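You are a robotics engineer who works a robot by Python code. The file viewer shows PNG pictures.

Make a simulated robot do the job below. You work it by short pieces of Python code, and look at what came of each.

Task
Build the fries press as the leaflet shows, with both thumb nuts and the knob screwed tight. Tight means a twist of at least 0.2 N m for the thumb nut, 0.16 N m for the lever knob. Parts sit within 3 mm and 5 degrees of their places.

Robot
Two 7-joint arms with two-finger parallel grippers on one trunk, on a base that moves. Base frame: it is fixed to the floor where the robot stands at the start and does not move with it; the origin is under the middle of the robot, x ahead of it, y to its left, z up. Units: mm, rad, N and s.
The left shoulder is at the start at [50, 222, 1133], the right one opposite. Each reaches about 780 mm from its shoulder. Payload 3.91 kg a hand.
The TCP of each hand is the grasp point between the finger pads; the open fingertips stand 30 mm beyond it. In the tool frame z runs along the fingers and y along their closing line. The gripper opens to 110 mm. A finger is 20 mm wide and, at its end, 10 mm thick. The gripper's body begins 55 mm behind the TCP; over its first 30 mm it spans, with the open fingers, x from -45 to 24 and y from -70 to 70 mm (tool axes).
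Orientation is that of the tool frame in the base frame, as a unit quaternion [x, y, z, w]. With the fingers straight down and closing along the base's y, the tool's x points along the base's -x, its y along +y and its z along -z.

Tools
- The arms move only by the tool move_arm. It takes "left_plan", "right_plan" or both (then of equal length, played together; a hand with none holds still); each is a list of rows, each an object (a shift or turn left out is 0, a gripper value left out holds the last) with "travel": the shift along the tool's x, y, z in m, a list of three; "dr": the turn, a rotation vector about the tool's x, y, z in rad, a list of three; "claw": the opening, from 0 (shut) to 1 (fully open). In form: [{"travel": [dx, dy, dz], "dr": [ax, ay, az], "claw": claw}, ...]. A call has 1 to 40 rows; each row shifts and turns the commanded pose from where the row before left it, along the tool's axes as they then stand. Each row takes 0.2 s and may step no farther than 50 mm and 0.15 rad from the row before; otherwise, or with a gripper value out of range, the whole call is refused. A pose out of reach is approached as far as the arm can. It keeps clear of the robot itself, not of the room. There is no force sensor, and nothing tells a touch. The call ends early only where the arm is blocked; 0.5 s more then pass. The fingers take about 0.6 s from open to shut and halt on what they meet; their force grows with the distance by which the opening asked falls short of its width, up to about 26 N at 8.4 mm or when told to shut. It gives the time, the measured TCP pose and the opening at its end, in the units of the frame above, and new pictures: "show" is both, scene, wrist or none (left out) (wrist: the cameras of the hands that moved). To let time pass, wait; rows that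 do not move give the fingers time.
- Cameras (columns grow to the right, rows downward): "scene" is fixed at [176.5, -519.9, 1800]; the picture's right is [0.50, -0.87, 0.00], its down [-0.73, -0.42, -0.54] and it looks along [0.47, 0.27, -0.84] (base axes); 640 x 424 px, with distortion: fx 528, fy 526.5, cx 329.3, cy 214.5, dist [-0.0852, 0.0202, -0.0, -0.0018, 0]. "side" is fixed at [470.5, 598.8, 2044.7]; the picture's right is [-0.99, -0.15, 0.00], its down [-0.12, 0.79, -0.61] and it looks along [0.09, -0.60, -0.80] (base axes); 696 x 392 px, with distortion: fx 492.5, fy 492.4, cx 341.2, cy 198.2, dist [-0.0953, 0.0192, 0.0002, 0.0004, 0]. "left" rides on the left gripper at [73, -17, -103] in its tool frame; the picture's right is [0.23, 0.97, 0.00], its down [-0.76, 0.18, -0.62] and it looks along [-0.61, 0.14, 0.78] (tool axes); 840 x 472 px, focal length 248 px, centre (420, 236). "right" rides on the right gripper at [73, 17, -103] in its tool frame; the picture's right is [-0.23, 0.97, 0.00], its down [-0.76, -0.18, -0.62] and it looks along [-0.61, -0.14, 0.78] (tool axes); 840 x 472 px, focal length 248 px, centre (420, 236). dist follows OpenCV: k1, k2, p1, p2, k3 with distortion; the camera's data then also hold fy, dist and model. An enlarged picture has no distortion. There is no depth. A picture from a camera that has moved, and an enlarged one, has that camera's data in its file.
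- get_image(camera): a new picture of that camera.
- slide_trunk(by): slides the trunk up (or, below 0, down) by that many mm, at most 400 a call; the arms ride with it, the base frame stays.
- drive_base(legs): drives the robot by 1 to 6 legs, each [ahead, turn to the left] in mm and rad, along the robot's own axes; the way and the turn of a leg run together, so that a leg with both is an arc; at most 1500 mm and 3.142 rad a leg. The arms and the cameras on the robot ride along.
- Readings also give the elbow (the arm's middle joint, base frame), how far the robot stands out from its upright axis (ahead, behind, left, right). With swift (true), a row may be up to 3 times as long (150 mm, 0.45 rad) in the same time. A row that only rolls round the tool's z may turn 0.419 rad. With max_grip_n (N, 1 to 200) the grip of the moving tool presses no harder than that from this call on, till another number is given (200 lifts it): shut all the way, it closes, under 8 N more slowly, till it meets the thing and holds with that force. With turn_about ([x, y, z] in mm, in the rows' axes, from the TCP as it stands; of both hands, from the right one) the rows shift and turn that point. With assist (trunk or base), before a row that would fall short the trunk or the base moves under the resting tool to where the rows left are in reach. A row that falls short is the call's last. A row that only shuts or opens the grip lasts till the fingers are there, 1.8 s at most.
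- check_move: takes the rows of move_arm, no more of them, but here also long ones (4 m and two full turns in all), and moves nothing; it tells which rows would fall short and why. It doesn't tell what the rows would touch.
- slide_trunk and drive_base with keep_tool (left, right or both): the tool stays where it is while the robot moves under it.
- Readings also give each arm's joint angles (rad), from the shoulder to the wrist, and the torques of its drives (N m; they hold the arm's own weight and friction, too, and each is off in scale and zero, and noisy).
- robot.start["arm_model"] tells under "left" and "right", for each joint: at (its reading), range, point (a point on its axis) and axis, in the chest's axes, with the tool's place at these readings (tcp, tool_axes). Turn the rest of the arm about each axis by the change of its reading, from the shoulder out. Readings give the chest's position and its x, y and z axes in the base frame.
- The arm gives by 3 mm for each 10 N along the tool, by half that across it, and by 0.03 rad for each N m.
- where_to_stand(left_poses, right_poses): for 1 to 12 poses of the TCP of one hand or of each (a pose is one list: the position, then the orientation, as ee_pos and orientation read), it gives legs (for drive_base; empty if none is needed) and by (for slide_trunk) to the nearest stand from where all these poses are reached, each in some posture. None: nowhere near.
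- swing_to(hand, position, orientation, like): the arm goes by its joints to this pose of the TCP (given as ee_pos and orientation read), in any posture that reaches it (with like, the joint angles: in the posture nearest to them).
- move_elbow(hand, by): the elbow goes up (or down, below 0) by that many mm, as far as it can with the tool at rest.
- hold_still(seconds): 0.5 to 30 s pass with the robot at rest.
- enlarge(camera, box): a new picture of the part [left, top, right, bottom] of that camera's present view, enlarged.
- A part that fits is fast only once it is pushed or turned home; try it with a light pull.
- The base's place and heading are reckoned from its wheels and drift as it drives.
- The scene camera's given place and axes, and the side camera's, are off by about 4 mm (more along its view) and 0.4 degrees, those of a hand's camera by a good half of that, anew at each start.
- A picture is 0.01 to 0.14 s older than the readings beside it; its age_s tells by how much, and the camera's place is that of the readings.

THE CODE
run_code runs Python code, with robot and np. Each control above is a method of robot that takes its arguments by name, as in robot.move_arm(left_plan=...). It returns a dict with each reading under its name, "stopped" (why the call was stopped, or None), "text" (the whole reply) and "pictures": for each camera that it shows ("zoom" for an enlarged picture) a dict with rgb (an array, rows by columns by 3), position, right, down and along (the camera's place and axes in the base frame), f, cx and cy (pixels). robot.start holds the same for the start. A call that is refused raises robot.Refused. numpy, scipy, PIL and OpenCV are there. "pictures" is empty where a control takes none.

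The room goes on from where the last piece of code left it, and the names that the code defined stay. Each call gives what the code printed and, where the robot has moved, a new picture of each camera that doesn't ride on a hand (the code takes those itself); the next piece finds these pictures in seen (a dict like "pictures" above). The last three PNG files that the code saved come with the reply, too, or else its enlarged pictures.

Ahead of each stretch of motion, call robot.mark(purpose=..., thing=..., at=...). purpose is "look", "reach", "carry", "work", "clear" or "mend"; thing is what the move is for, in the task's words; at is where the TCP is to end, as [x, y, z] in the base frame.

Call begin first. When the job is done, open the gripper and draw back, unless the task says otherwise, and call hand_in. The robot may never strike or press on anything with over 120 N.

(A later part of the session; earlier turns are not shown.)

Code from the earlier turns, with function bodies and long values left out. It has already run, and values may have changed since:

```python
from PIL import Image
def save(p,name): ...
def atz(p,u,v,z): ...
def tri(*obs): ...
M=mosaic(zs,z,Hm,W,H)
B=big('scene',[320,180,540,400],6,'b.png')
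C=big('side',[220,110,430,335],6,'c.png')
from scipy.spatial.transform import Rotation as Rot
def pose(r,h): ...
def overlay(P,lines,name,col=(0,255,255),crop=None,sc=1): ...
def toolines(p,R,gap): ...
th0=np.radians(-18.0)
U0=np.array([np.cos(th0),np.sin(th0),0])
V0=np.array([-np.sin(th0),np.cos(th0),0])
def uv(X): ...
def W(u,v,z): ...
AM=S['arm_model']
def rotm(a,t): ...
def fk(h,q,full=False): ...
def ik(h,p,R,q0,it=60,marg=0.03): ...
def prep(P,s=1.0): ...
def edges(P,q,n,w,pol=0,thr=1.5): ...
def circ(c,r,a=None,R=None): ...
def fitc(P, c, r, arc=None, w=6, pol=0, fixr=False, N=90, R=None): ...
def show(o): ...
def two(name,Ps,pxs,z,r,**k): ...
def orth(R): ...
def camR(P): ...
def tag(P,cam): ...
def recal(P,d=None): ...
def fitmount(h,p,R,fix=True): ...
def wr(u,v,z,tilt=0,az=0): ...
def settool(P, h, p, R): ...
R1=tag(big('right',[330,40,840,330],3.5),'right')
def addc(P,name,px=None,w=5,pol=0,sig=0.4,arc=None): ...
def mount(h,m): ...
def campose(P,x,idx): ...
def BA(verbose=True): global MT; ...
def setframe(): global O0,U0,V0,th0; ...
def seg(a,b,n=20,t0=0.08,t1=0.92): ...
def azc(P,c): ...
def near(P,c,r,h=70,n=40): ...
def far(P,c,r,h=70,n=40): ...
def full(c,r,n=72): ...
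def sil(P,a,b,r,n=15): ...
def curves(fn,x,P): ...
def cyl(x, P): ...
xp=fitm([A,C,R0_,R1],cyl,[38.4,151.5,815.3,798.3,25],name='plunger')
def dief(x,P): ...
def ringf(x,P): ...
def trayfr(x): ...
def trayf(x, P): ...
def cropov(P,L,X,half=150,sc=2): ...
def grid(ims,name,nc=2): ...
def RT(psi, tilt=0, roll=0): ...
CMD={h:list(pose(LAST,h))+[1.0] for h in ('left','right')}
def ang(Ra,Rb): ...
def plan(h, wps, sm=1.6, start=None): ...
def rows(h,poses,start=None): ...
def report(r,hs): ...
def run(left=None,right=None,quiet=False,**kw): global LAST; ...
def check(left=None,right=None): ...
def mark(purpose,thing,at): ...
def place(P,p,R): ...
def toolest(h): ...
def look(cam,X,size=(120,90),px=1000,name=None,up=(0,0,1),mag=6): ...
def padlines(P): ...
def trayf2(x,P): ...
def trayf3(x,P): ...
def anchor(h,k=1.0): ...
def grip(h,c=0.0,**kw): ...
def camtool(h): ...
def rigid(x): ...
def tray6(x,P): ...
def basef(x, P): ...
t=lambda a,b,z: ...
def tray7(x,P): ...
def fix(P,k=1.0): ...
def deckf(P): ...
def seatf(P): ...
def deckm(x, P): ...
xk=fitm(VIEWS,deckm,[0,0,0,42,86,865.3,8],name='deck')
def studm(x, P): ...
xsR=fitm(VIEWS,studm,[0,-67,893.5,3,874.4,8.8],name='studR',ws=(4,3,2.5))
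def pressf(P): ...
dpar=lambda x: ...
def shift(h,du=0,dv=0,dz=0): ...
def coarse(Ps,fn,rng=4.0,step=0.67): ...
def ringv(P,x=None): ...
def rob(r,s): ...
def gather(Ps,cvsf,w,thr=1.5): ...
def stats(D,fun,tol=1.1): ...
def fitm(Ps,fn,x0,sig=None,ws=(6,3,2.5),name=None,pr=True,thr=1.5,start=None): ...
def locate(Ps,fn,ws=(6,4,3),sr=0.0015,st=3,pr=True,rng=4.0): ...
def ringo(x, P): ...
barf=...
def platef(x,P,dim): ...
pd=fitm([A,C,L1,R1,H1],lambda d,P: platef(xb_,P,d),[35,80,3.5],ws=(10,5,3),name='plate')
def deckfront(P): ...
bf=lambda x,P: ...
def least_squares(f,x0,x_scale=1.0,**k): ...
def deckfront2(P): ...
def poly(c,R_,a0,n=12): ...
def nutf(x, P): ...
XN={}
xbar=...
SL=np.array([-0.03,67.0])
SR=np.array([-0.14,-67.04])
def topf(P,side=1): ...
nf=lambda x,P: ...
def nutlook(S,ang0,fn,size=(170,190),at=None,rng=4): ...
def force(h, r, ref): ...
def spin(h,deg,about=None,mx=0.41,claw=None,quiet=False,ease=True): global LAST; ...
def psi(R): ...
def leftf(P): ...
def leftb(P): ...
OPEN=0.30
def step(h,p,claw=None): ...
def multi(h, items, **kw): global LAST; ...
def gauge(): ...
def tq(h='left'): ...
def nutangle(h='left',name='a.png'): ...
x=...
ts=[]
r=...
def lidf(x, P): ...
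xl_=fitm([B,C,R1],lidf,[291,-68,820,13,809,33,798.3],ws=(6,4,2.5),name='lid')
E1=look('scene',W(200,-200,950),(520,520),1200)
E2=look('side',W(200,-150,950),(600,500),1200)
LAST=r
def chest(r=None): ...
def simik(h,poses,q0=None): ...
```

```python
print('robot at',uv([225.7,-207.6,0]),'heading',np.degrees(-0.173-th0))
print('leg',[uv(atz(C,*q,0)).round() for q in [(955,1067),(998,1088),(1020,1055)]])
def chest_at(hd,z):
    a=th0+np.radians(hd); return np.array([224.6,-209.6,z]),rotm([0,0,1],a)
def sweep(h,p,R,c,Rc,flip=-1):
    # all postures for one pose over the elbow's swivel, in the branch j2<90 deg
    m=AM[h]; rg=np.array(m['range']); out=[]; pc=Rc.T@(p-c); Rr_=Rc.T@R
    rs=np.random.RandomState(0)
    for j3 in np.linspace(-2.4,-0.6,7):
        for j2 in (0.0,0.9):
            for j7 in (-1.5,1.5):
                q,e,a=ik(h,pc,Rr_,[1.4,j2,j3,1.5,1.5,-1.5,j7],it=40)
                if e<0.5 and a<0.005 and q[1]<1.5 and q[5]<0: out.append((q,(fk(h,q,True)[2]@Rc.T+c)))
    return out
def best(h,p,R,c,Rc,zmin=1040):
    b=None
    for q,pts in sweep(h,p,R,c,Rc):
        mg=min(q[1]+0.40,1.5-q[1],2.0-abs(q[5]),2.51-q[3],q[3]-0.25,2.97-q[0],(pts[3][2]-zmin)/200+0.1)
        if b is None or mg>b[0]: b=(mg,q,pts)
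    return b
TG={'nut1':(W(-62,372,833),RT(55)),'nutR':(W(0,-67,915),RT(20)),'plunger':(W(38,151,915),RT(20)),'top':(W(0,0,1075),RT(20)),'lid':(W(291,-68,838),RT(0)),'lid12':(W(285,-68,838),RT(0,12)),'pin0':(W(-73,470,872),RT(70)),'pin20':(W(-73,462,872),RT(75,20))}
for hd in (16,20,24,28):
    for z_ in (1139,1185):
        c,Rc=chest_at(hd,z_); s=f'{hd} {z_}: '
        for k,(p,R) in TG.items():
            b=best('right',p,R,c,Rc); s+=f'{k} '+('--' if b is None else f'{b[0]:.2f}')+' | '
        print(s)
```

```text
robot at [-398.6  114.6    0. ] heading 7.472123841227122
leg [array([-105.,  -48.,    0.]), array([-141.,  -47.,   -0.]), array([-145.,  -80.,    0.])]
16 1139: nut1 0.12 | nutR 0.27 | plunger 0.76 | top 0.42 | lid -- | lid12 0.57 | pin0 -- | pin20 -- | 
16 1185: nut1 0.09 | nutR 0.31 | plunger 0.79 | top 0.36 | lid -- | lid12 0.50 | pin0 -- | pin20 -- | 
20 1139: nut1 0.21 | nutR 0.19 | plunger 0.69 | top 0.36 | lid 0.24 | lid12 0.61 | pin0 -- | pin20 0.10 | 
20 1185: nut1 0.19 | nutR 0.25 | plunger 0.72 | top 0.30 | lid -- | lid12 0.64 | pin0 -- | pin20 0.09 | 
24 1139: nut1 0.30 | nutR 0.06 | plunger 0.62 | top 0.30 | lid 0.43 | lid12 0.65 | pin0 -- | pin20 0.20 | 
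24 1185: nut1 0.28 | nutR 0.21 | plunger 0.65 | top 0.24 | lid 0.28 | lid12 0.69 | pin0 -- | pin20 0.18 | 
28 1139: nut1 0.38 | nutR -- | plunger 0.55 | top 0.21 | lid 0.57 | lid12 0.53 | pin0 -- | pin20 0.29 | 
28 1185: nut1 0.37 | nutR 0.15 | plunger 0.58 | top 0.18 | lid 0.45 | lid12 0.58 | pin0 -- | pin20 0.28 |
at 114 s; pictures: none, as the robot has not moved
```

```python
c22,Rc22=chest_at(22,1139)
q0=np.array(LAST['right_joint angles'])
def simswing(h,q0,q1,c,Rc,pr=True):
    P=[fk(h,q0+(q1-q0)*t,True) for t in np.linspace(0,1,11)]
    tp=np.array([Rc@a[0]+c for a in P]); d=tp[-1]-tp[0]; t=np.clip((tp-tp[0])@d/(d@d),0,1)
    dev=np.linalg.norm(tp-tp[0]-t[:,None]*d,axis=1)
    if pr:
        for a,x,e in zip(P,tp,dev): print('  tcp',uv(x).round(),'cam',uv(Rc@(a[0]+a[1]@[85,17,-110])+c).round(),'wr',uv(Rc@a[2][5]+c).round(),'elb',uv(Rc@a[2][3]+c).round(),round(e))
    return dev.max(),tp[:,2].min()
for pos,ps in (((-62,372,960),55),((-62,372,1000),55),((-70,330,1000),55),((-62,372,1000),25)):
    for q,pts in sorted(sweep('right',W(*pos),RT(ps),c22,Rc22),key=lambda a:a[1][3][2])[::4]:
        print(pos,ps,q.round(2).tolist(),'elb',uv(pts[3]).round(),np.round(simswing('right',q0,q,c22,Rc22,False)))
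```

```text
(-62, 372, 960) 55 [1.24, -0.21, -1.11, 1.28, 1.08, -1.95, 0.74] elb [ -44.  101. 1053.] [343. 954.]
(-62, 372, 960) 55 [1.36, -0.16, -1.27, 1.28, 1.26, -1.83, 0.79] elb [ -29.   93. 1083.] [335. 960.]
(-62, 372, 960) 55 [1.42, -0.14, -1.35, 1.28, 1.36, -1.76, 0.81] elb [ -24.   90. 1101.] [331. 960.]
(-62, 372, 960) 55 [1.5, -0.13, -1.45, 1.28, 1.47, -1.68, 0.83] elb [ -20.   88. 1122.] [326. 960.]
(-62, 372, 960) 55 [1.59, -0.12, -1.56, 1.28, 1.59, -1.58, 0.83] elb [ -19.   87. 1146.] [321. 960.]
(-62, 372, 960) 55 [1.63, -0.12, -1.61, 1.28, 1.64, -1.54, 0.83] elb [ -19.   87. 1156.] [318. 960.]
(-62, 372, 960) 55 [1.74, -0.13, -1.75, 1.28, 1.79, -1.43, 0.81] elb [ -24.   88. 1186.] [312. 960.]
(-62, 372, 1000) 55 [1.37, -0.2, -1.14, 1.27, 1.22, -1.95, 0.78] elb [ -34.  102. 1091.] [ 345. 1000.]
(-62, 372, 1000) 55 [1.45, -0.17, -1.24, 1.27, 1.34, -1.87, 0.81] elb [ -27.   97. 1110.] [ 341. 1000.]
(-62, 372, 1000) 55 [1.5, -0.15, -1.3, 1.27, 1.41, -1.82, 0.82] elb [ -24.   94. 1123.] [ 338. 1000.]
(-62, 372, 1000) 55 [1.58, -0.14, -1.4, 1.27, 1.52, -1.74, 0.83] elb [ -21.   90. 1144.] [ 334. 1000.]
(-62, 372, 1000) 55 [1.66, -0.13, -1.51, 1.27, 1.64, -1.65, 0.82] elb [ -21.   87. 1167.] [ 328. 1000.]
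(-62, 372, 1000) 55 [1.71, -0.12, -1.57, 1.27, 1.7, -1.6, 0.82] elb [ -22.   87. 1179.] [ 326. 1000.]
(-62, 372, 1000) 55 [1.82, -0.13, -1.71, 1.27, 1.86, -1.49, 0.8] elb [ -28.   86. 1208.] [ 319. 1000.]
(-70, 330, 1000) 55 [1.36, -0.06, -1.17, 1.51, 1.31, -1.96, 0.9] elb [ -13.   68. 1084.] [ 319. 1000.]
(-70, 330, 1000) 55 [1.46, -0.02, -1.27, 1.51, 1.43, -1.86, 0.92] elb [  -5.   60. 1111.] [ 316. 1000.]
(-70, 330, 1000) 55 [1.49, -0.02, -1.31, 1.51, 1.47, -1.83, 0.92] elb [  -3.   58. 1119.] [ 315. 1000.]
(-70, 330, 1000) 55 [1.55, 0.0, -1.39, 1.51, 1.54, -1.75, 0.93] elb [  -1.   55. 1138.] [ 312. 1000.]
(-70, 330, 1000) 55 [1.66, 0.01, -1.51, 1.51, 1.66, -1.64, 0.92] elb [  -0.   51. 1168.] [ 309. 1000.]
(-70, 330, 1000) 55 [1.72, 0.02, -1.57, 1.51, 1.72, -1.59, 0.92] elb [  -2.   50. 1182.] [ 307. 1000.]
(-70, 330, 1000) 55 [1.85, 0.01, -1.71, 1.51, 1.86, -1.46, 0.89] elb [ -10.   49. 1217.] [ 304. 1000.]
(-62, 372, 1000) 25 [1.35, -0.21, -1.11, 1.27, 1.18, -1.97, 1.29] elb [ -37.  105. 1085.] [347. 997.]
(-62, 372, 1000) 25 [1.44, -0.17, -1.22, 1.27, 1.33, -1.88, 1.33] elb [ -28.   98. 1108.] [ 341. 1000.]
(-62, 372, 1000) 25 [1.49, -0.15, -1.29, 1.27, 1.41, -1.82, 1.34] elb [ -24.   94. 1122.] [ 338. 1000.]
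(-62, 372, 1000) 25 [1.57, -0.14, -1.39, 1.27, 1.51, -1.74, 1.35] elb [ -21.   90. 1142.] [ 334. 1000.]
(-62, 372, 1000) 25 [1.67, -0.13, -1.51, 1.27, 1.65, -1.64, 1.35] elb [ -21.   87. 1168.] [ 328. 1000.]
(-62, 372, 1000) 25 [1.72, -0.12, -1.59, 1.27, 1.73, -1.58, 1.34] elb [ -22.   86. 1183.] [ 325. 1000.]
(-62, 372, 1000) 25 [1.86, -0.14, -1.75, 1.27, 1.91, -1.45, 1.31] elb [ -31.   86. 1218.] [ 317. 1000.]
at 114 s; pictures: none, as the robot has not moved
```

```python
qf=np.array([1.66,-0.13,-1.51,1.27,1.64,-1.65,0.82]); print(simswing('right',q0,qf,c22,Rc22))
for pos,ps in (((-62,372,960),55),((-62,372,960),25),((-70,300,1020),25)):
    q,e,a=ik('right',Rc22.T@(W(*pos)-c22),Rc22.T@RT(ps),[1.66,-0.13,-1.51,1.27,1.64-np.pi,1.65,0.82-np.pi+0.3])
    print(pos,ps,q.round(2).tolist(),e); print(simswing('right',q0,q,c22,Rc22))
```

```text
tcp [  12. -105. 1163.] cam [ -73. -121. 1273.] wr [  12. -105. 1353.] elb [-148. -323. 1252.] 0
  tcp [  28.  -51. 1168.] cam [ -47. -105. 1274.] wr [  43. -167. 1317.] elb [-149. -343. 1192.] 32
  tcp [  64.  -15. 1216.] cam [  11. -108. 1305.] wr [  76. -198. 1265.] elb [-137. -342. 1132.] 100
  tcp [ 126.   -8. 1262.] cam [ 102. -136. 1313.] wr [ 110. -190. 1208.] elb [-112. -321. 1079.] 174
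  tcp [ 204.    3. 1269.] cam [ 206. -137. 1262.] wr [ 142. -142. 1163.] elb [ -79. -282. 1040.] 241
  tcp [ 271.   60. 1234.] cam [ 275.  -65. 1172.] wr [ 162.  -62. 1137.] elb [ -43. -228. 1020.] 301
  tcp [ 289.  171. 1178.] cam [ 269.   62. 1092.] wr [ 162.   37. 1135.] elb [ -11. -165. 1021.] 329
  tcp [ 237.  299. 1120.] cam [ 189.  185. 1053.] wr [ 136.  141. 1149.] elb [  11.  -97. 1041.] 295
  tcp [ 132.  388. 1065.] cam [  74.  260. 1055.] wr [  84.  236. 1170.] elb [  19.  -29. 1076.] 204
  tcp [  18.  408. 1020.] cam [ -35.  294. 1080.] wr [  13.  315. 1186.] elb [   8.   34. 1121.] 92
  tcp [-64. 372. 999.] cam [-126.  312. 1109.] wr [ -64.  373. 1189.] elb [ -21.   88. 1166.] 0
(np.float64(328.7957341674179), np.float64(998.5574463938614))
(-62, 372, 960) 55 [1.59, -0.12, -1.56, 1.29, -1.56, 1.59, -2.31] 0.017124077888284153
  tcp [  12. -105. 1163.] cam [ -73. -121. 1273.] wr [  12. -105. 1353.] elb [-148. -323. 1252.] 0
  tcp [  35. -127. 1129.] cam [ -46. -154. 1240.] wr [  44. -166. 1315.] elb [-149. -342. 1193.] 47
  tcp [  57. -123. 1084.] cam [ -17. -164. 1196.] wr [  78. -196. 1259.] elb [-137. -342. 1132.] 93
  tcp [  76.  -90. 1040.] cam [  12. -145. 1151.] wr [ 112. -187. 1199.] elb [-113. -322. 1078.] 130
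  tcp [  88.  -29. 1004.] cam [  37.  -98. 1114.] wr [ 142. -139. 1149.] elb [ -82. -284. 1038.] 150
  tcp [ 88.  51. 982.] cam [  50.  -28. 1091.] wr [ 160.  -59. 1119.] elb [ -47. -231. 1015.] 149
  tcp [ 71. 138. 973.] cam [  45.   55. 1083.] wr [ 158.   40. 1111.] elb [ -16. -168. 1012.] 129
  tcp [ 39. 219. 971.] cam [  19.  139. 1085.] wr [ 131.  144. 1120.] elb [   7. -100. 1029.] 94
  tcp [ -1. 286. 971.] cam [ -25.  214. 1088.] wr [  80.  238. 1136.] elb [  15.  -32. 1060.] 55
  tcp [-38. 337. 966.] cam [ -77.  272. 1084.] wr [  12.  316. 1148.] elb [   7.   31. 1101.] 21
  tcp [-62. 372. 960.] cam [-125.  312. 1070.] wr [ -62.  372. 1150.] elb [ -19.   87. 1145.] 0
(np.float64(150.34342859037136), np.float64(960.0000288731661))
(-62, 372, 960) 25 [1.6, -0.12, -1.57, 1.29, -1.55, 1.58, -1.79] 0.011581875394269815
  tcp [  12. -105. 1163.] cam [ -73. -121. 1273.] wr [  12. -105. 1353.] elb [-148. -323. 1252.] 0
  tcp [  35. -127. 1129.] cam [ -46. -149. 1241.] wr [  44. -166. 1315.] elb [-149. -342. 1193.] 47
  tcp [  57. -123. 1084.] cam [ -16. -155. 1199.] wr [  78. -196. 1259.] elb [-137. -342. 1132.] 92
  tcp [  76.  -89. 1040.] cam [  15. -133. 1158.] wr [ 112. -187. 1199.] elb [-113. -322. 1078.] 130
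  tcp [  88.  -28. 1004.] cam [  41.  -83. 1124.] wr [ 142. -138. 1149.] elb [ -82. -283. 1038.] 150
  tcp [ 87.  52. 982.] cam [  54.   -9. 1104.] wr [ 160.  -58. 1119.] elb [ -47. -231. 1016.] 148
  tcp [ 70. 139. 974.] cam [  47.   79. 1098.] wr [ 158.   41. 1111.] elb [ -15. -168. 1013.] 127
  tcp [ 39. 220. 972.] cam [  17.  168. 1101.] wr [ 131.  145. 1120.] elb [   7. -100. 1030.] 93
  tcp [ -1. 287. 971.] cam [ -33.  247. 1102.] wr [  80.  239. 1136.] elb [  15.  -32. 1062.] 53
  tcp [-38. 337. 967.] cam [ -92.  309. 1093.] wr [  12.  316. 1149.] elb [   7.   31. 1103.] 20
  tcp [-62. 372. 960.] cam [-146.  351. 1070.] wr [ -62.  372. 1150.] elb [ -19.   87. 1147.] 0
(np.float64(149.64122522527686), np.float64(960.0016050640476))
(-70, 300, 1020) 25 [1.69, 0.11, -1.47, 1.63, -1.45, 1.68, -1.66] 0.0009143834080194448
  tcp [  12. -105. 1163.] cam [ -73. -121. 1273.] wr [  12. -105. 1353.] elb [-148. -323. 1252.] 0
  tcp [  26. -124. 1134.] cam [ -56. -144. 1246.] wr [  34. -156. 1321.] elb [-151. -342. 1199.] 38
  tcp [  41. -119. 1099.] cam [ -35. -147. 1213.] wr [  58. -181. 1277.] elb [-141. -344. 1146.] 72
  tcp [  54.  -90. 1066.] cam [ -13. -129. 1183.] wr [  84. -174. 1233.] elb [-119. -329. 1098.] 100
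  tcp [  62.  -38. 1042.] cam [   7.  -88. 1160.] wr [ 108. -136. 1198.] elb [ -88. -299. 1062.] 115
  tcp [  62.   28. 1029.] cam [  17.  -29. 1149.] wr [ 123.  -72. 1179.] elb [ -53. -255. 1042.] 115
  tcp [  49.   99. 1027.] cam [  12.   42. 1150.] wr [ 122.    9. 1177.] elb [ -19. -203. 1040.] 101
  tcp [  23.  168. 1031.] cam [ -12.  115. 1156.] wr [  99.   95. 1189.] elb [   9. -145. 1056.] 75
  tcp [ -11.  226. 1033.] cam [ -53.  183. 1159.] wr [  56.  177. 1204.] elb [  24.  -85. 1088.] 46
  tcp [ -45.  270. 1030.] cam [-105.  239. 1152.] wr [  -4.  247. 1213.] elb [  25.  -28. 1129.] 18
  tcp [ -70.  300. 1020.] cam [-154.  279. 1130.] wr [ -70.  300. 1210.] elb [   9.   25. 1176.] 0
(np.float64(115.47564746927462), np.float64(1019.9998035303104))
at 114 s; pictures: none, as the robot has not moved
```

```python
mark('clear','thumb nut',CMD['left'][0]+[0,0,40]); grip('left',OPEN)
CMD['left'][0]=CMD['left'][0]-0.7*U0+0.6*V0+[0,0,0.3]
xn=XN['nut1']; tg=W(xn[0],xn[1],833.3)
pl_=plan('left',[(W(0,68,950),RT(-150),None,20),(W(-25,170,950),RT(-105),0.36,44),(tg+[0,0,55],RT(-45),None,44),(tg+[0,0,20],RT(-34.5),None,20)],sm=1.8)
print([ (uv(a).round().tolist(),round(psi(b))) for a,b,c in pl_])
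if check(left=pl_):
    mark('reach','thumb nut',tg); run(left=pl_)
    H1=look('left',W(xn[0],xn[1],812),(110,90),1100)
    locate(H1,lambda P: nutf(xn,P))
    overlay(H1,nutf(xn,H1)+padlines(H1),'a.png')
    S2=look('scene',W(0,0,900),(240,200),1200)
    xbar=fitm([S2],bf,xbar,[3,3,.1,2,.1,.1],name='barrel')
    xnl=fitm([S2],nf,[*SL,896.7,psi(CMD['left'][1])*0+8],[.1,.1,3,20],name='nut')
    overlay(S2,bf(xbar,S2)+deckfront2(S2)+nf(xnl,S2),'b.png')
```

```text
left t 114.5 at [ -0.8  69.  913.5] err [-1.6  3.   0.3] rot [-0.11, 0.0, -0.09] gap 33.0 q [1.48, -0.04, -1.58, 1.44, 1.48, -1.55, -1.49] elb [ -84.  349. 1112.] tq7 -0.06
  base [225.7, -207.6, -0.173] chest [224.8, -209.9, 1139.1] stopped None
[([0.0, 67.0, 919.0], -161), ([0.0, 67.0, 934.0], -156), ([-1.0, 74.0, 947.0], -148), ([-5.0, 89.0, 950.0], -141), ([-9.0, 107.0, 950.0], -133), ([-14.0, 124.0, 950.0], -125), ([-18.0, 142.0, 950.0], -117), ([-23.0, 160.0, 950.0], -110), ([-27.0, 182.0, 946.0], -102), ([-32.0, 207.0, 939.0], -94), ([-37.0, 234.0, 931.0], -86), ([-41.0, 260.0, 923.0], -78), ([-46.0, 286.0, 915.0], -70), ([-51.0, 313.0, 906.0], -63), ([-56.0, 339.0, 898.0], -55), ([-60.0, 362.0, 889.0], -47), ([-62.0, 372.0, 874.0], -41), ([-62.0, 372.0, 859.0], -36), ([-62.0, 372.0, 853.0], -35)]
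19 rows: every row is in reach
left t 118.6 at [-63.6 375.7 854.5] err [-1.9  3.4  1.2] rot [-0.11, 0.31, -0.07] gap 38.8 q [1.27, 1.0, -1.56, 2.08, 1.32, -1.45, 0.36] elb [-240.  599. 1086.] tq7 -0.03
  base [225.7, -207.6, -0.173] chest [225.8, -210.0, 1135.8] stopped None
true [-64.6 375.4 854.2] -read [-1.  -0.3 -0.3] -cam [-1.9 -1.   0.5] -cmd [-2.9  3.1  0.9] rot [-0.0, 0.0, -0.0] 24/24 5/5 5/5 5/5 5/5 5/5 5/5 5/5 4/5 5/5 5/5 5/5 5/5
barrel [-1.03, 0.22, 879.61, -0.56, 0.01, -0.13] 3/30 26/30 60/60 40/40 12/20 0/20
nut [-0.1, 67.09, 896.37, 16.74] 15/24 5/5 5/5 5/5 4/5 5/5 5/5 5/5 5/5 5/5 4/5 5/5 5/5
at 119 s; pictures: scene, side, a.png, b.png
```

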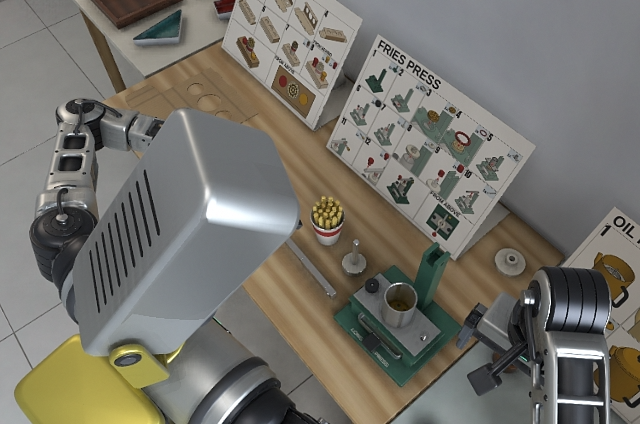

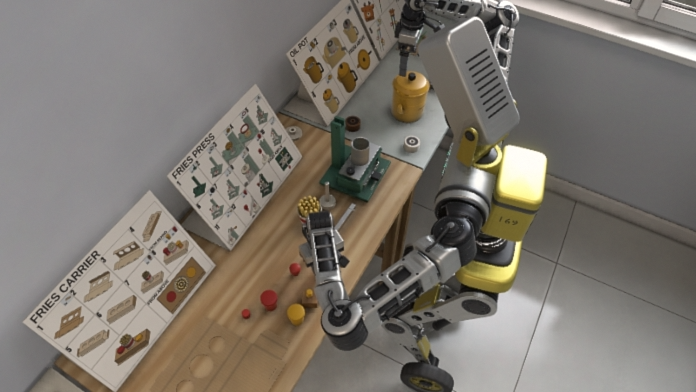

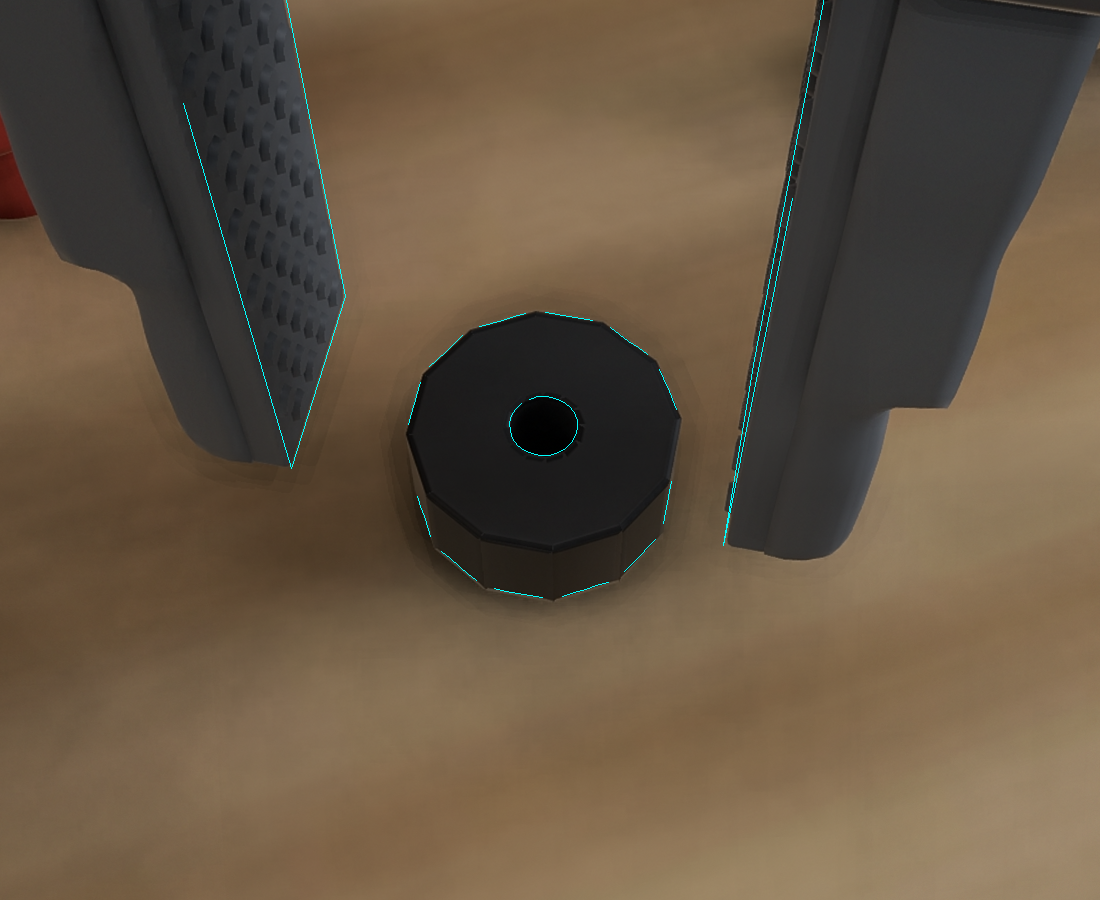

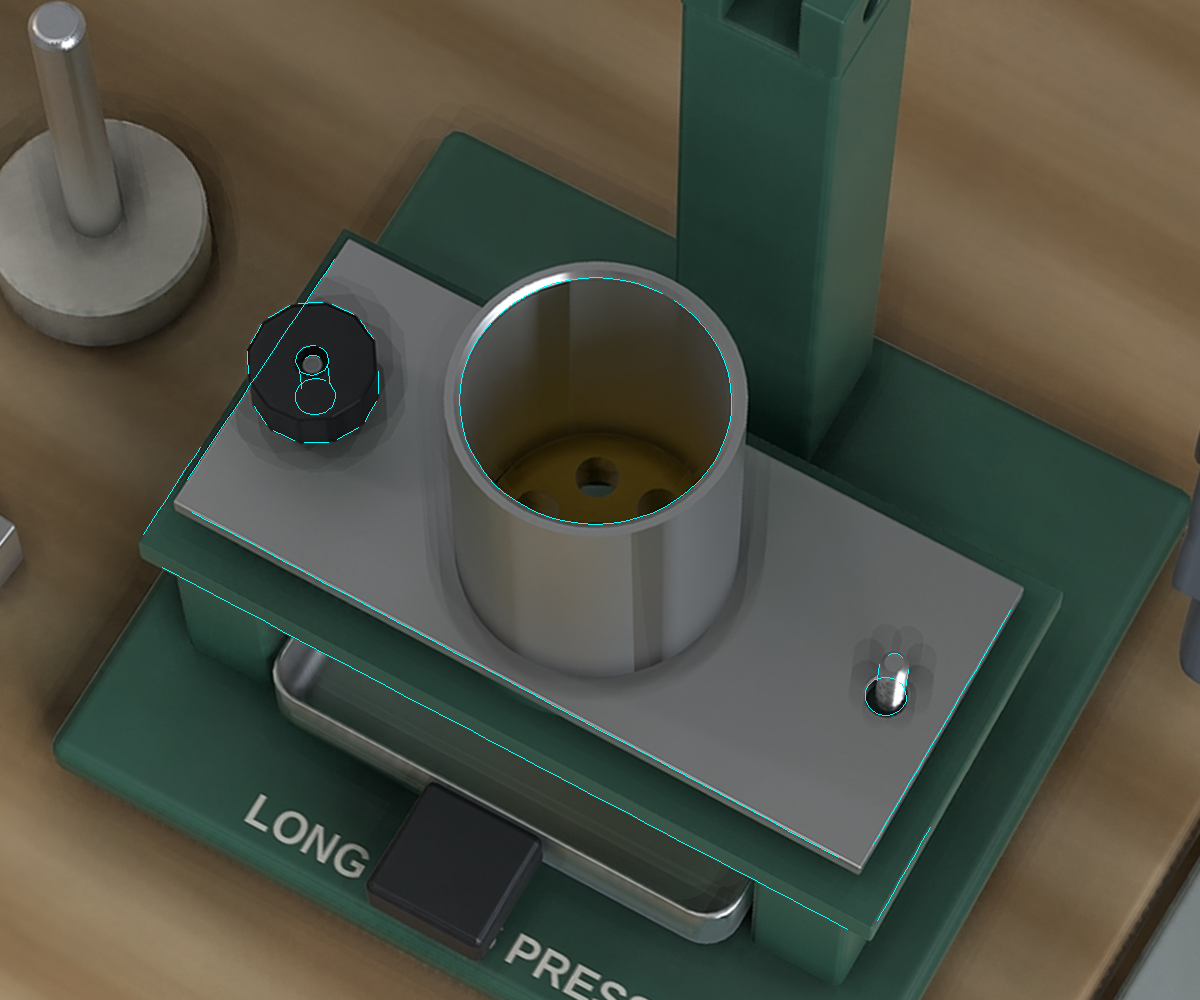

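```python
fix(H1,0.9)
run(left=plan('left',[(tg+[0,0,11],None,None,10),(tg-[0,0,0.3],None,0.32,11)],sm=1.0),quiet=True); grip('left')
H2=look('left',W(xn[0],xn[1],812),(110,90),1100)
p,R=locate(H2,lambda P: nutf(xn,P),rng=3)
NT=R.T@(W(*xn[:3])-p); print('nut in tool',NT)
overlay(H2,nutf(xn,H2)+padlines(H2),'a.png')
for hd in (-5,-7.5,-10):
    c,Rc=chest_at(hd,1139)
    for k,(p_,R_) in {'nutR':(W(0,-67,915),RT(0)),'nutR hi':(W(0,-67,1000),RT(0)),'plunger':(W(38,151,915),RT(0))}.items():
        b=best('left',p_,R_,c,Rc); print(hd,k,None if b is None else (round(b[0],2),b[1].round(2).tolist(),uv(b[2][3]).round()))
```

```text
left t 120.4 at [-59.4 372.3 832.8] err [ 2.3 -0.  -0.2] rot [-0.16, 0.2, -0.07] gap 25.5 q [1.23, 0.97, -1.57, 2.04, 1.27, -1.41, 0.36] elb [-235.  595. 1074.] tq7 0.0
  base [225.7, -207.6, -0.173] chest [225.8, -210.1, 1135.8] stopped None
true [-61.1 371.6 832.8] -read [-1.7 -0.6  0. ] -cam [-2.6 -1.7 -0.2] -cmd [ 0.6 -0.7 -0.2] rot [-0.0, -0.0, -0.0] 18/24 5/5 4/5 5/5 2/5 5/5 5/5 4/5 3/5 5/5 5/5 5/5 5/5
nut in tool [ 0.9  0.3 17.5]
-5 nutR (np.float64(0.16), [1.47, -0.24, -1.55, 1.12, 1.46, -1.56, 1.45], array([ -56.,  216., 1109.]))
-5 nutR hi (np.float64(0.16), [1.71, -0.24, -1.56, 1.11, 1.7, -1.61, 1.44], array([ -57.,  216., 1177.]))
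-5 plunger (np.float64(0.78), [1.87, 0.39, -2.07, 1.73, 1.81, -1.17, 1.31], array([ -51.,  403., 1214.]))
-7.5 nutR (np.float64(0.23), [1.46, -0.17, -1.55, 1.18, 1.46, -1.57, 1.49], array([ -44.,  218., 1109.]))
-7.5 nutR hi (np.float64(0.22), [1.71, -0.18, -1.58, 1.17, 1.71, -1.6, 1.48], array([ -46.,  218., 1180.]))
-7.5 plunger (np.float64(0.73), [1.82, 0.48, -1.99, 1.78, 1.73, -1.23, 1.35], array([ -41.,  413., 1198.]))
-10 nutR (np.float64(0.29), [1.46, -0.11, -1.55, 1.24, 1.46, -1.57, 1.53], array([ -33.,  220., 1108.]))
-10 nutR hi (np.float64(0.29), [1.72, -0.11, -1.59, 1.23, 1.72, -1.59, 1.52], array([ -35.,  220., 1182.]))
-10 plunger (np.float64(0.69), [1.83, 0.54, -2.01, 1.82, 1.72, -1.23, 1.38], array([ -34.,  414., 1200.]))
at 120 s; pictures: scene, side, a.png
```

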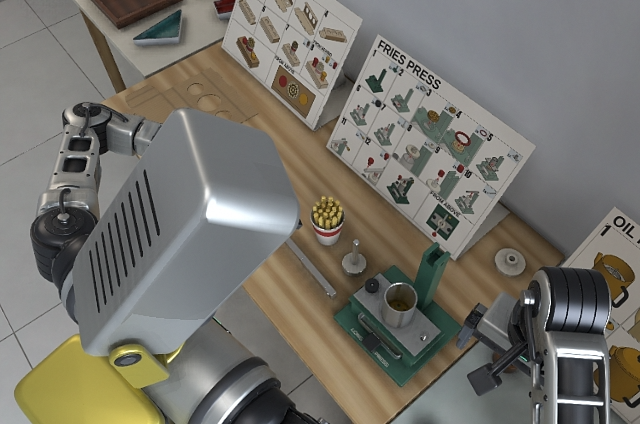

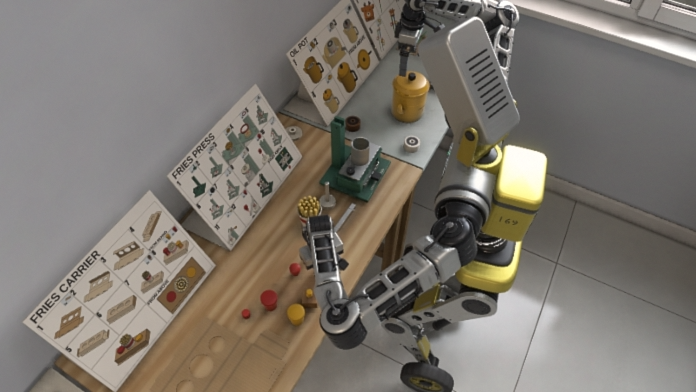

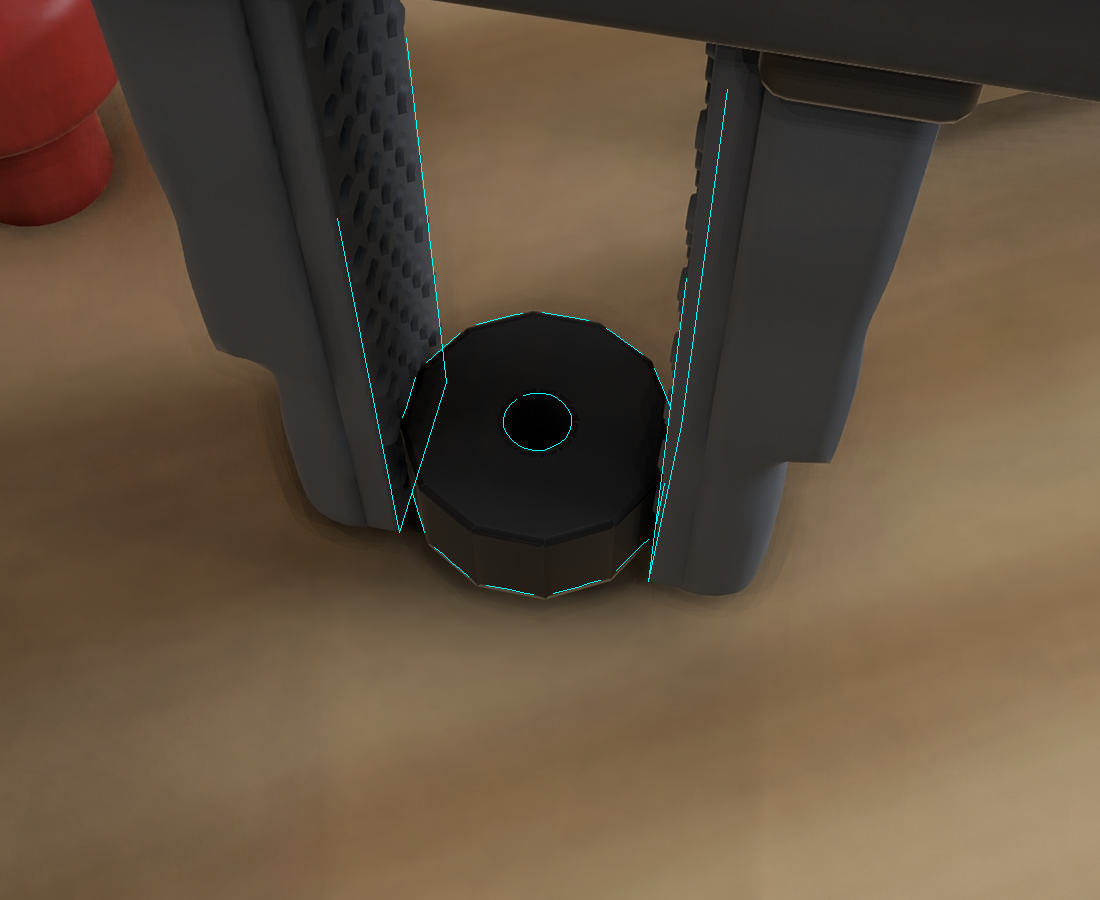

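```python
fix(H2,0.5)
p0=CMD['left'][0]
pl_=plan('left',[(p0+[0,0,40],RT(-28),None,24),(W(-50,310,995),RT(10),None,40)],sm=1.8)
mark('carry','thumb nut',W(*SR,917)); run(left=pl_)
GW=[np.eye(3),np.zeros(3)]   # from the robot's reckoned frame to the table's
def pose(r,h):
    return GW[0]@np.array(r[h+'_ee_pos'],float)+GW[1], GW[0]@Rot.from_quat(r[h+'_orientation']).as_matrix()
def turn(deg):
    global LAST
    b0=np.array(LAST['robot x, y, heading']); r=robot.drive_base(legs=[[0,float(np.radians(deg))]]); LAST=r; b1=np.array(r['robot x, y, heading'])
    print(b0,b1,'turned',np.degrees(b1[2]-b0[2]),'stopped',r['stopped'],'chest',r['chest position'])
    D=rotm([0,0,1],b1[2]-b0[2])
    for h in CMD:
        CMD[h][1]=D@CMD[h][1]; CMD[h][0]=pose(r,h)[0]
    report(r,['left','right']); return r
turn(-14)
H1=look('left',W(10,110,860),(330,200),1700)
def plungf(P): return [full(W(xp[0],xp[1],xp[2]),xp[4])]
def widef(P): return [barf(xbar,P)[2]]+platef(xbar,P,pd)[:2]+deckm(xk,P)[0:3:2]+nf(xnl,P)+plungf(P)
overlay(H1,widef(H1),'a.png')
```

```text
left t 122.6 at [-48.7 309.8 996.6] err [ 1.3 -0.2  1.6] rot [0.0, 0.0, -0.07] gap 25.5 q [1.55, 0.78, -1.35, 2.06, 1.65, -1.75, 1.34] elb [-180.  560. 1134.] tq7 -0.06
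  base [225.7, -207.6, -0.173] chest [225.1, -208.4, 1133.0] stopped None
[ 225.7 -207.6   -0.2] [ 227.2 -208.4   -0.4] turned -13.464508185574346 stopped None chest [225.2, -208.0, 1133.0]
left t 124.0 at [-12.9 222.  995.1] err [0. 0. 0.] rot [-0.23, 0.04, -0.36] gap 25.5 q [1.54, 0.78, -1.35, 2.06, 1.65, -1.75, 1.33] elb [ -77.  496. 1129.] tq7 -0.1
right t 124.0 at [-137.7 -272.4 1163.4] err [0. 0. 0.] rot [-0.0, -0.01, 0.13] gap 110.1 q [-0.03, 1.94, 0.59, 1.96, -0.99, 1.9, -2.53] elb [-381. -389. 1249.] tq7 -0.06
  base [227.2, -208.4, -0.408] chest [225.2, -208.0, 1133.0] stopped None
at 124 s; pictures: scene, side, a.png
```

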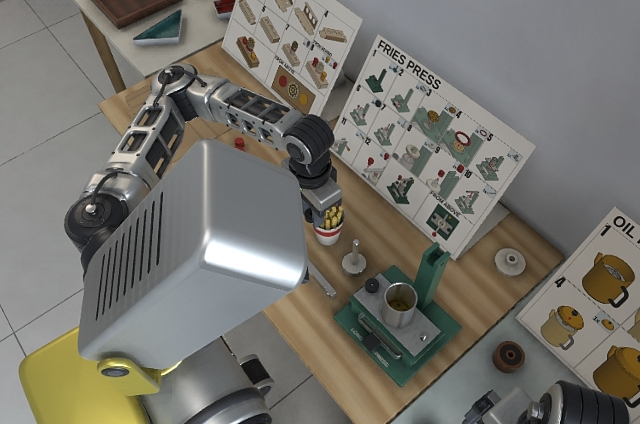

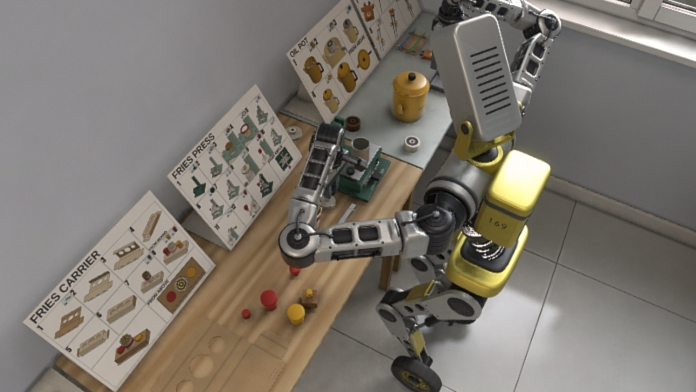

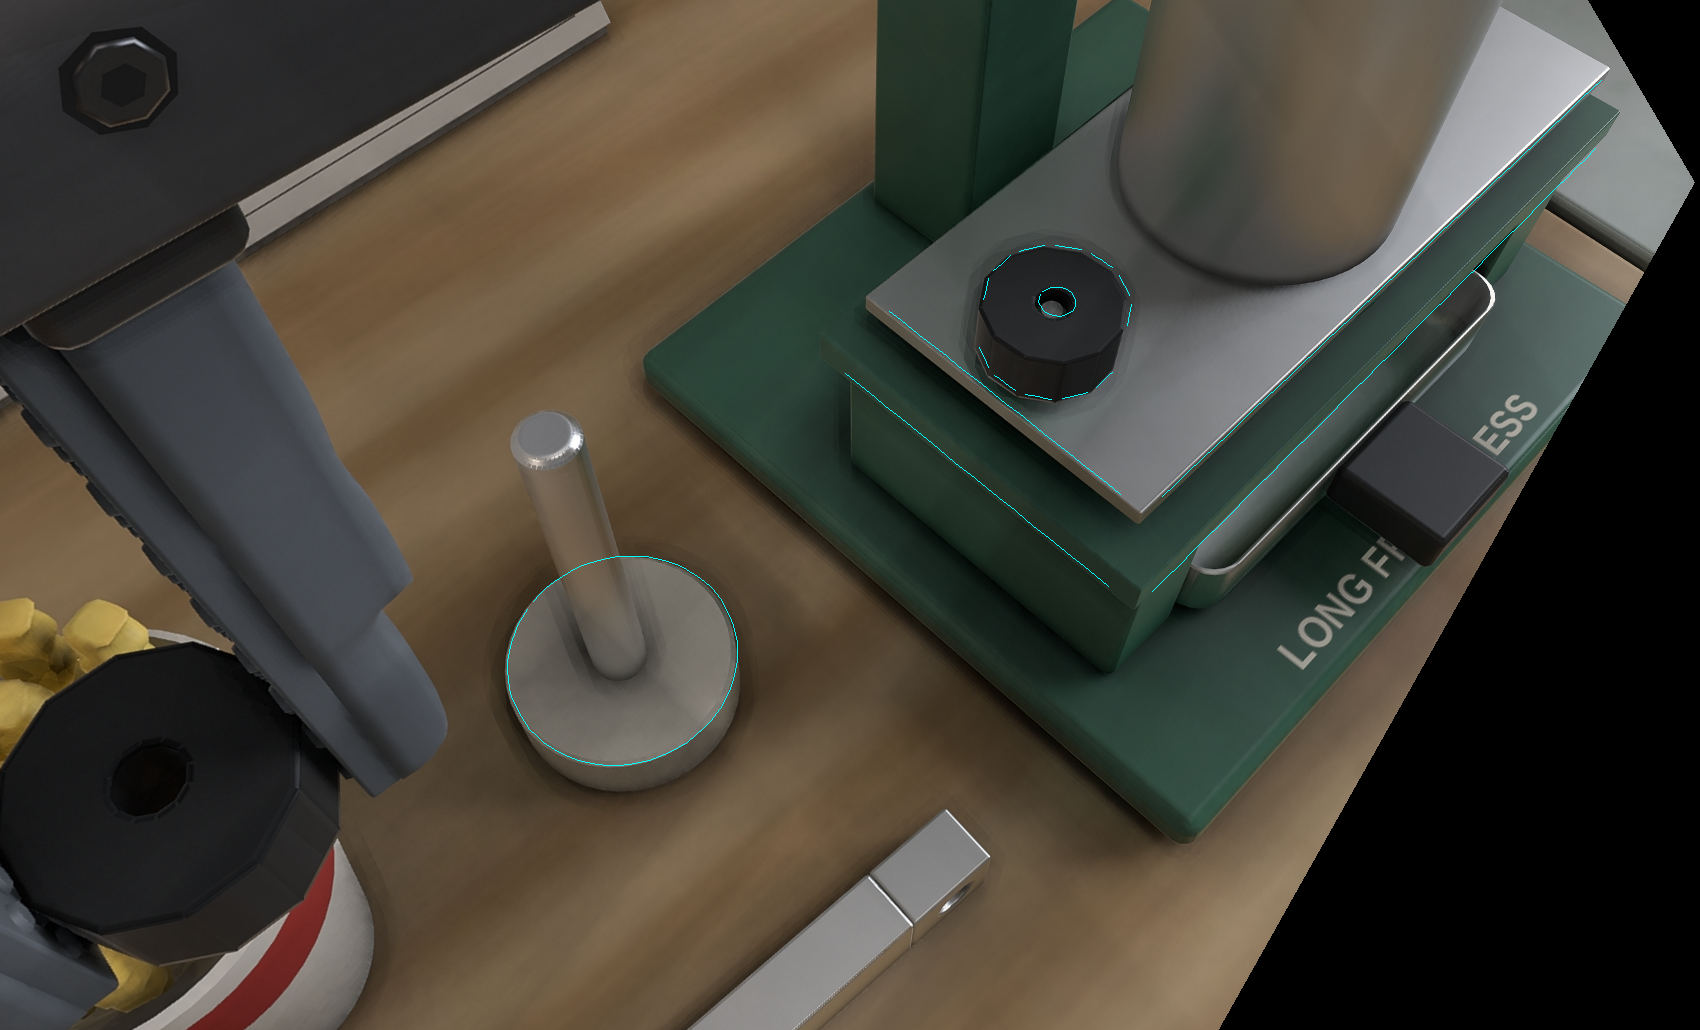

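```python
print(LAST['text']); print({h:(uv(CMD[h][0]),psi(CMD[h][1]),CMD[h][2]) for h in CMD}); print(NT, xnl, SR, xsR)
overlay(H1,widef(H1),'a.png'); Image.fromarray(robot.get_image(camera='scene')['pictures']['scene']['rgb']).save('b.png')
print(type(M), getattr(M,'size',None)); 
MM=M if isinstance(M,Image.Image) else Image.fromarray(M)
MM.thumbnail((1900,1900)); MM.save('c.png')
```

```text
time: 124.0
left_ee_pos: [625.9, -220.4, 995.1]
left_orientation: [0.184, 0.983, -0.002, 0.0]
left_finger_gap: 25.5
left_joint angles: [1.545, 0.777, -1.354, 2.065, 1.649, -1.754, 1.333]
left_joint torques: [8.12, -0.33, 6.83, 0.06, 0.1, 0.07, -0.1]
left_elbow: [646.3, 60.7, 1129.4]
right_ee_pos: [359.1, -654.9, 1163.4]
right_orientation: [0.202, 0.979, -0.001, 0.0]
right_finger_gap: 110.1
right_joint angles: [-0.026, 1.939, 0.592, 1.965, -0.986, 1.901, -2.531]
right_joint torques: [5.17, 7.95, 3.93, -2.31, 0.06, 0.07, -0.06]
right_elbow: [92.3, -693.1, 1249.2]
trunk travel left (down, up): [-375.0, 108.0]
robot x, y, heading: [227.2, -208.4, -0.408]
stands out: [418.0, 293.0, 481.0, 567.0]
chest position: [225.2, -208.0, 1133.0]
chest axes: [[0.9173, -0.3981, 0.0], [0.3981, 0.9173, -0.0003], [0.0002, 0.0003, 1.0]]
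{'left': (array([-12.9, 222. , 995.1]), np.float64(-3.4645081855743474), 0.0), 'right': (array([-137.7, -272.4, 1163.4]), np.float64(-6.064366882942591), 1.0)}
[ 0.9  0.3 17.5] [ -0.1  67.1 896.4  16.7] [ -0.1 -67. ] [ -0.1 -67.  894.5   2.9 875.8   8. ]
<class 'numpy.ndarray'> 7020000
at 124 s; pictures: a.png, b.png, c.png
```

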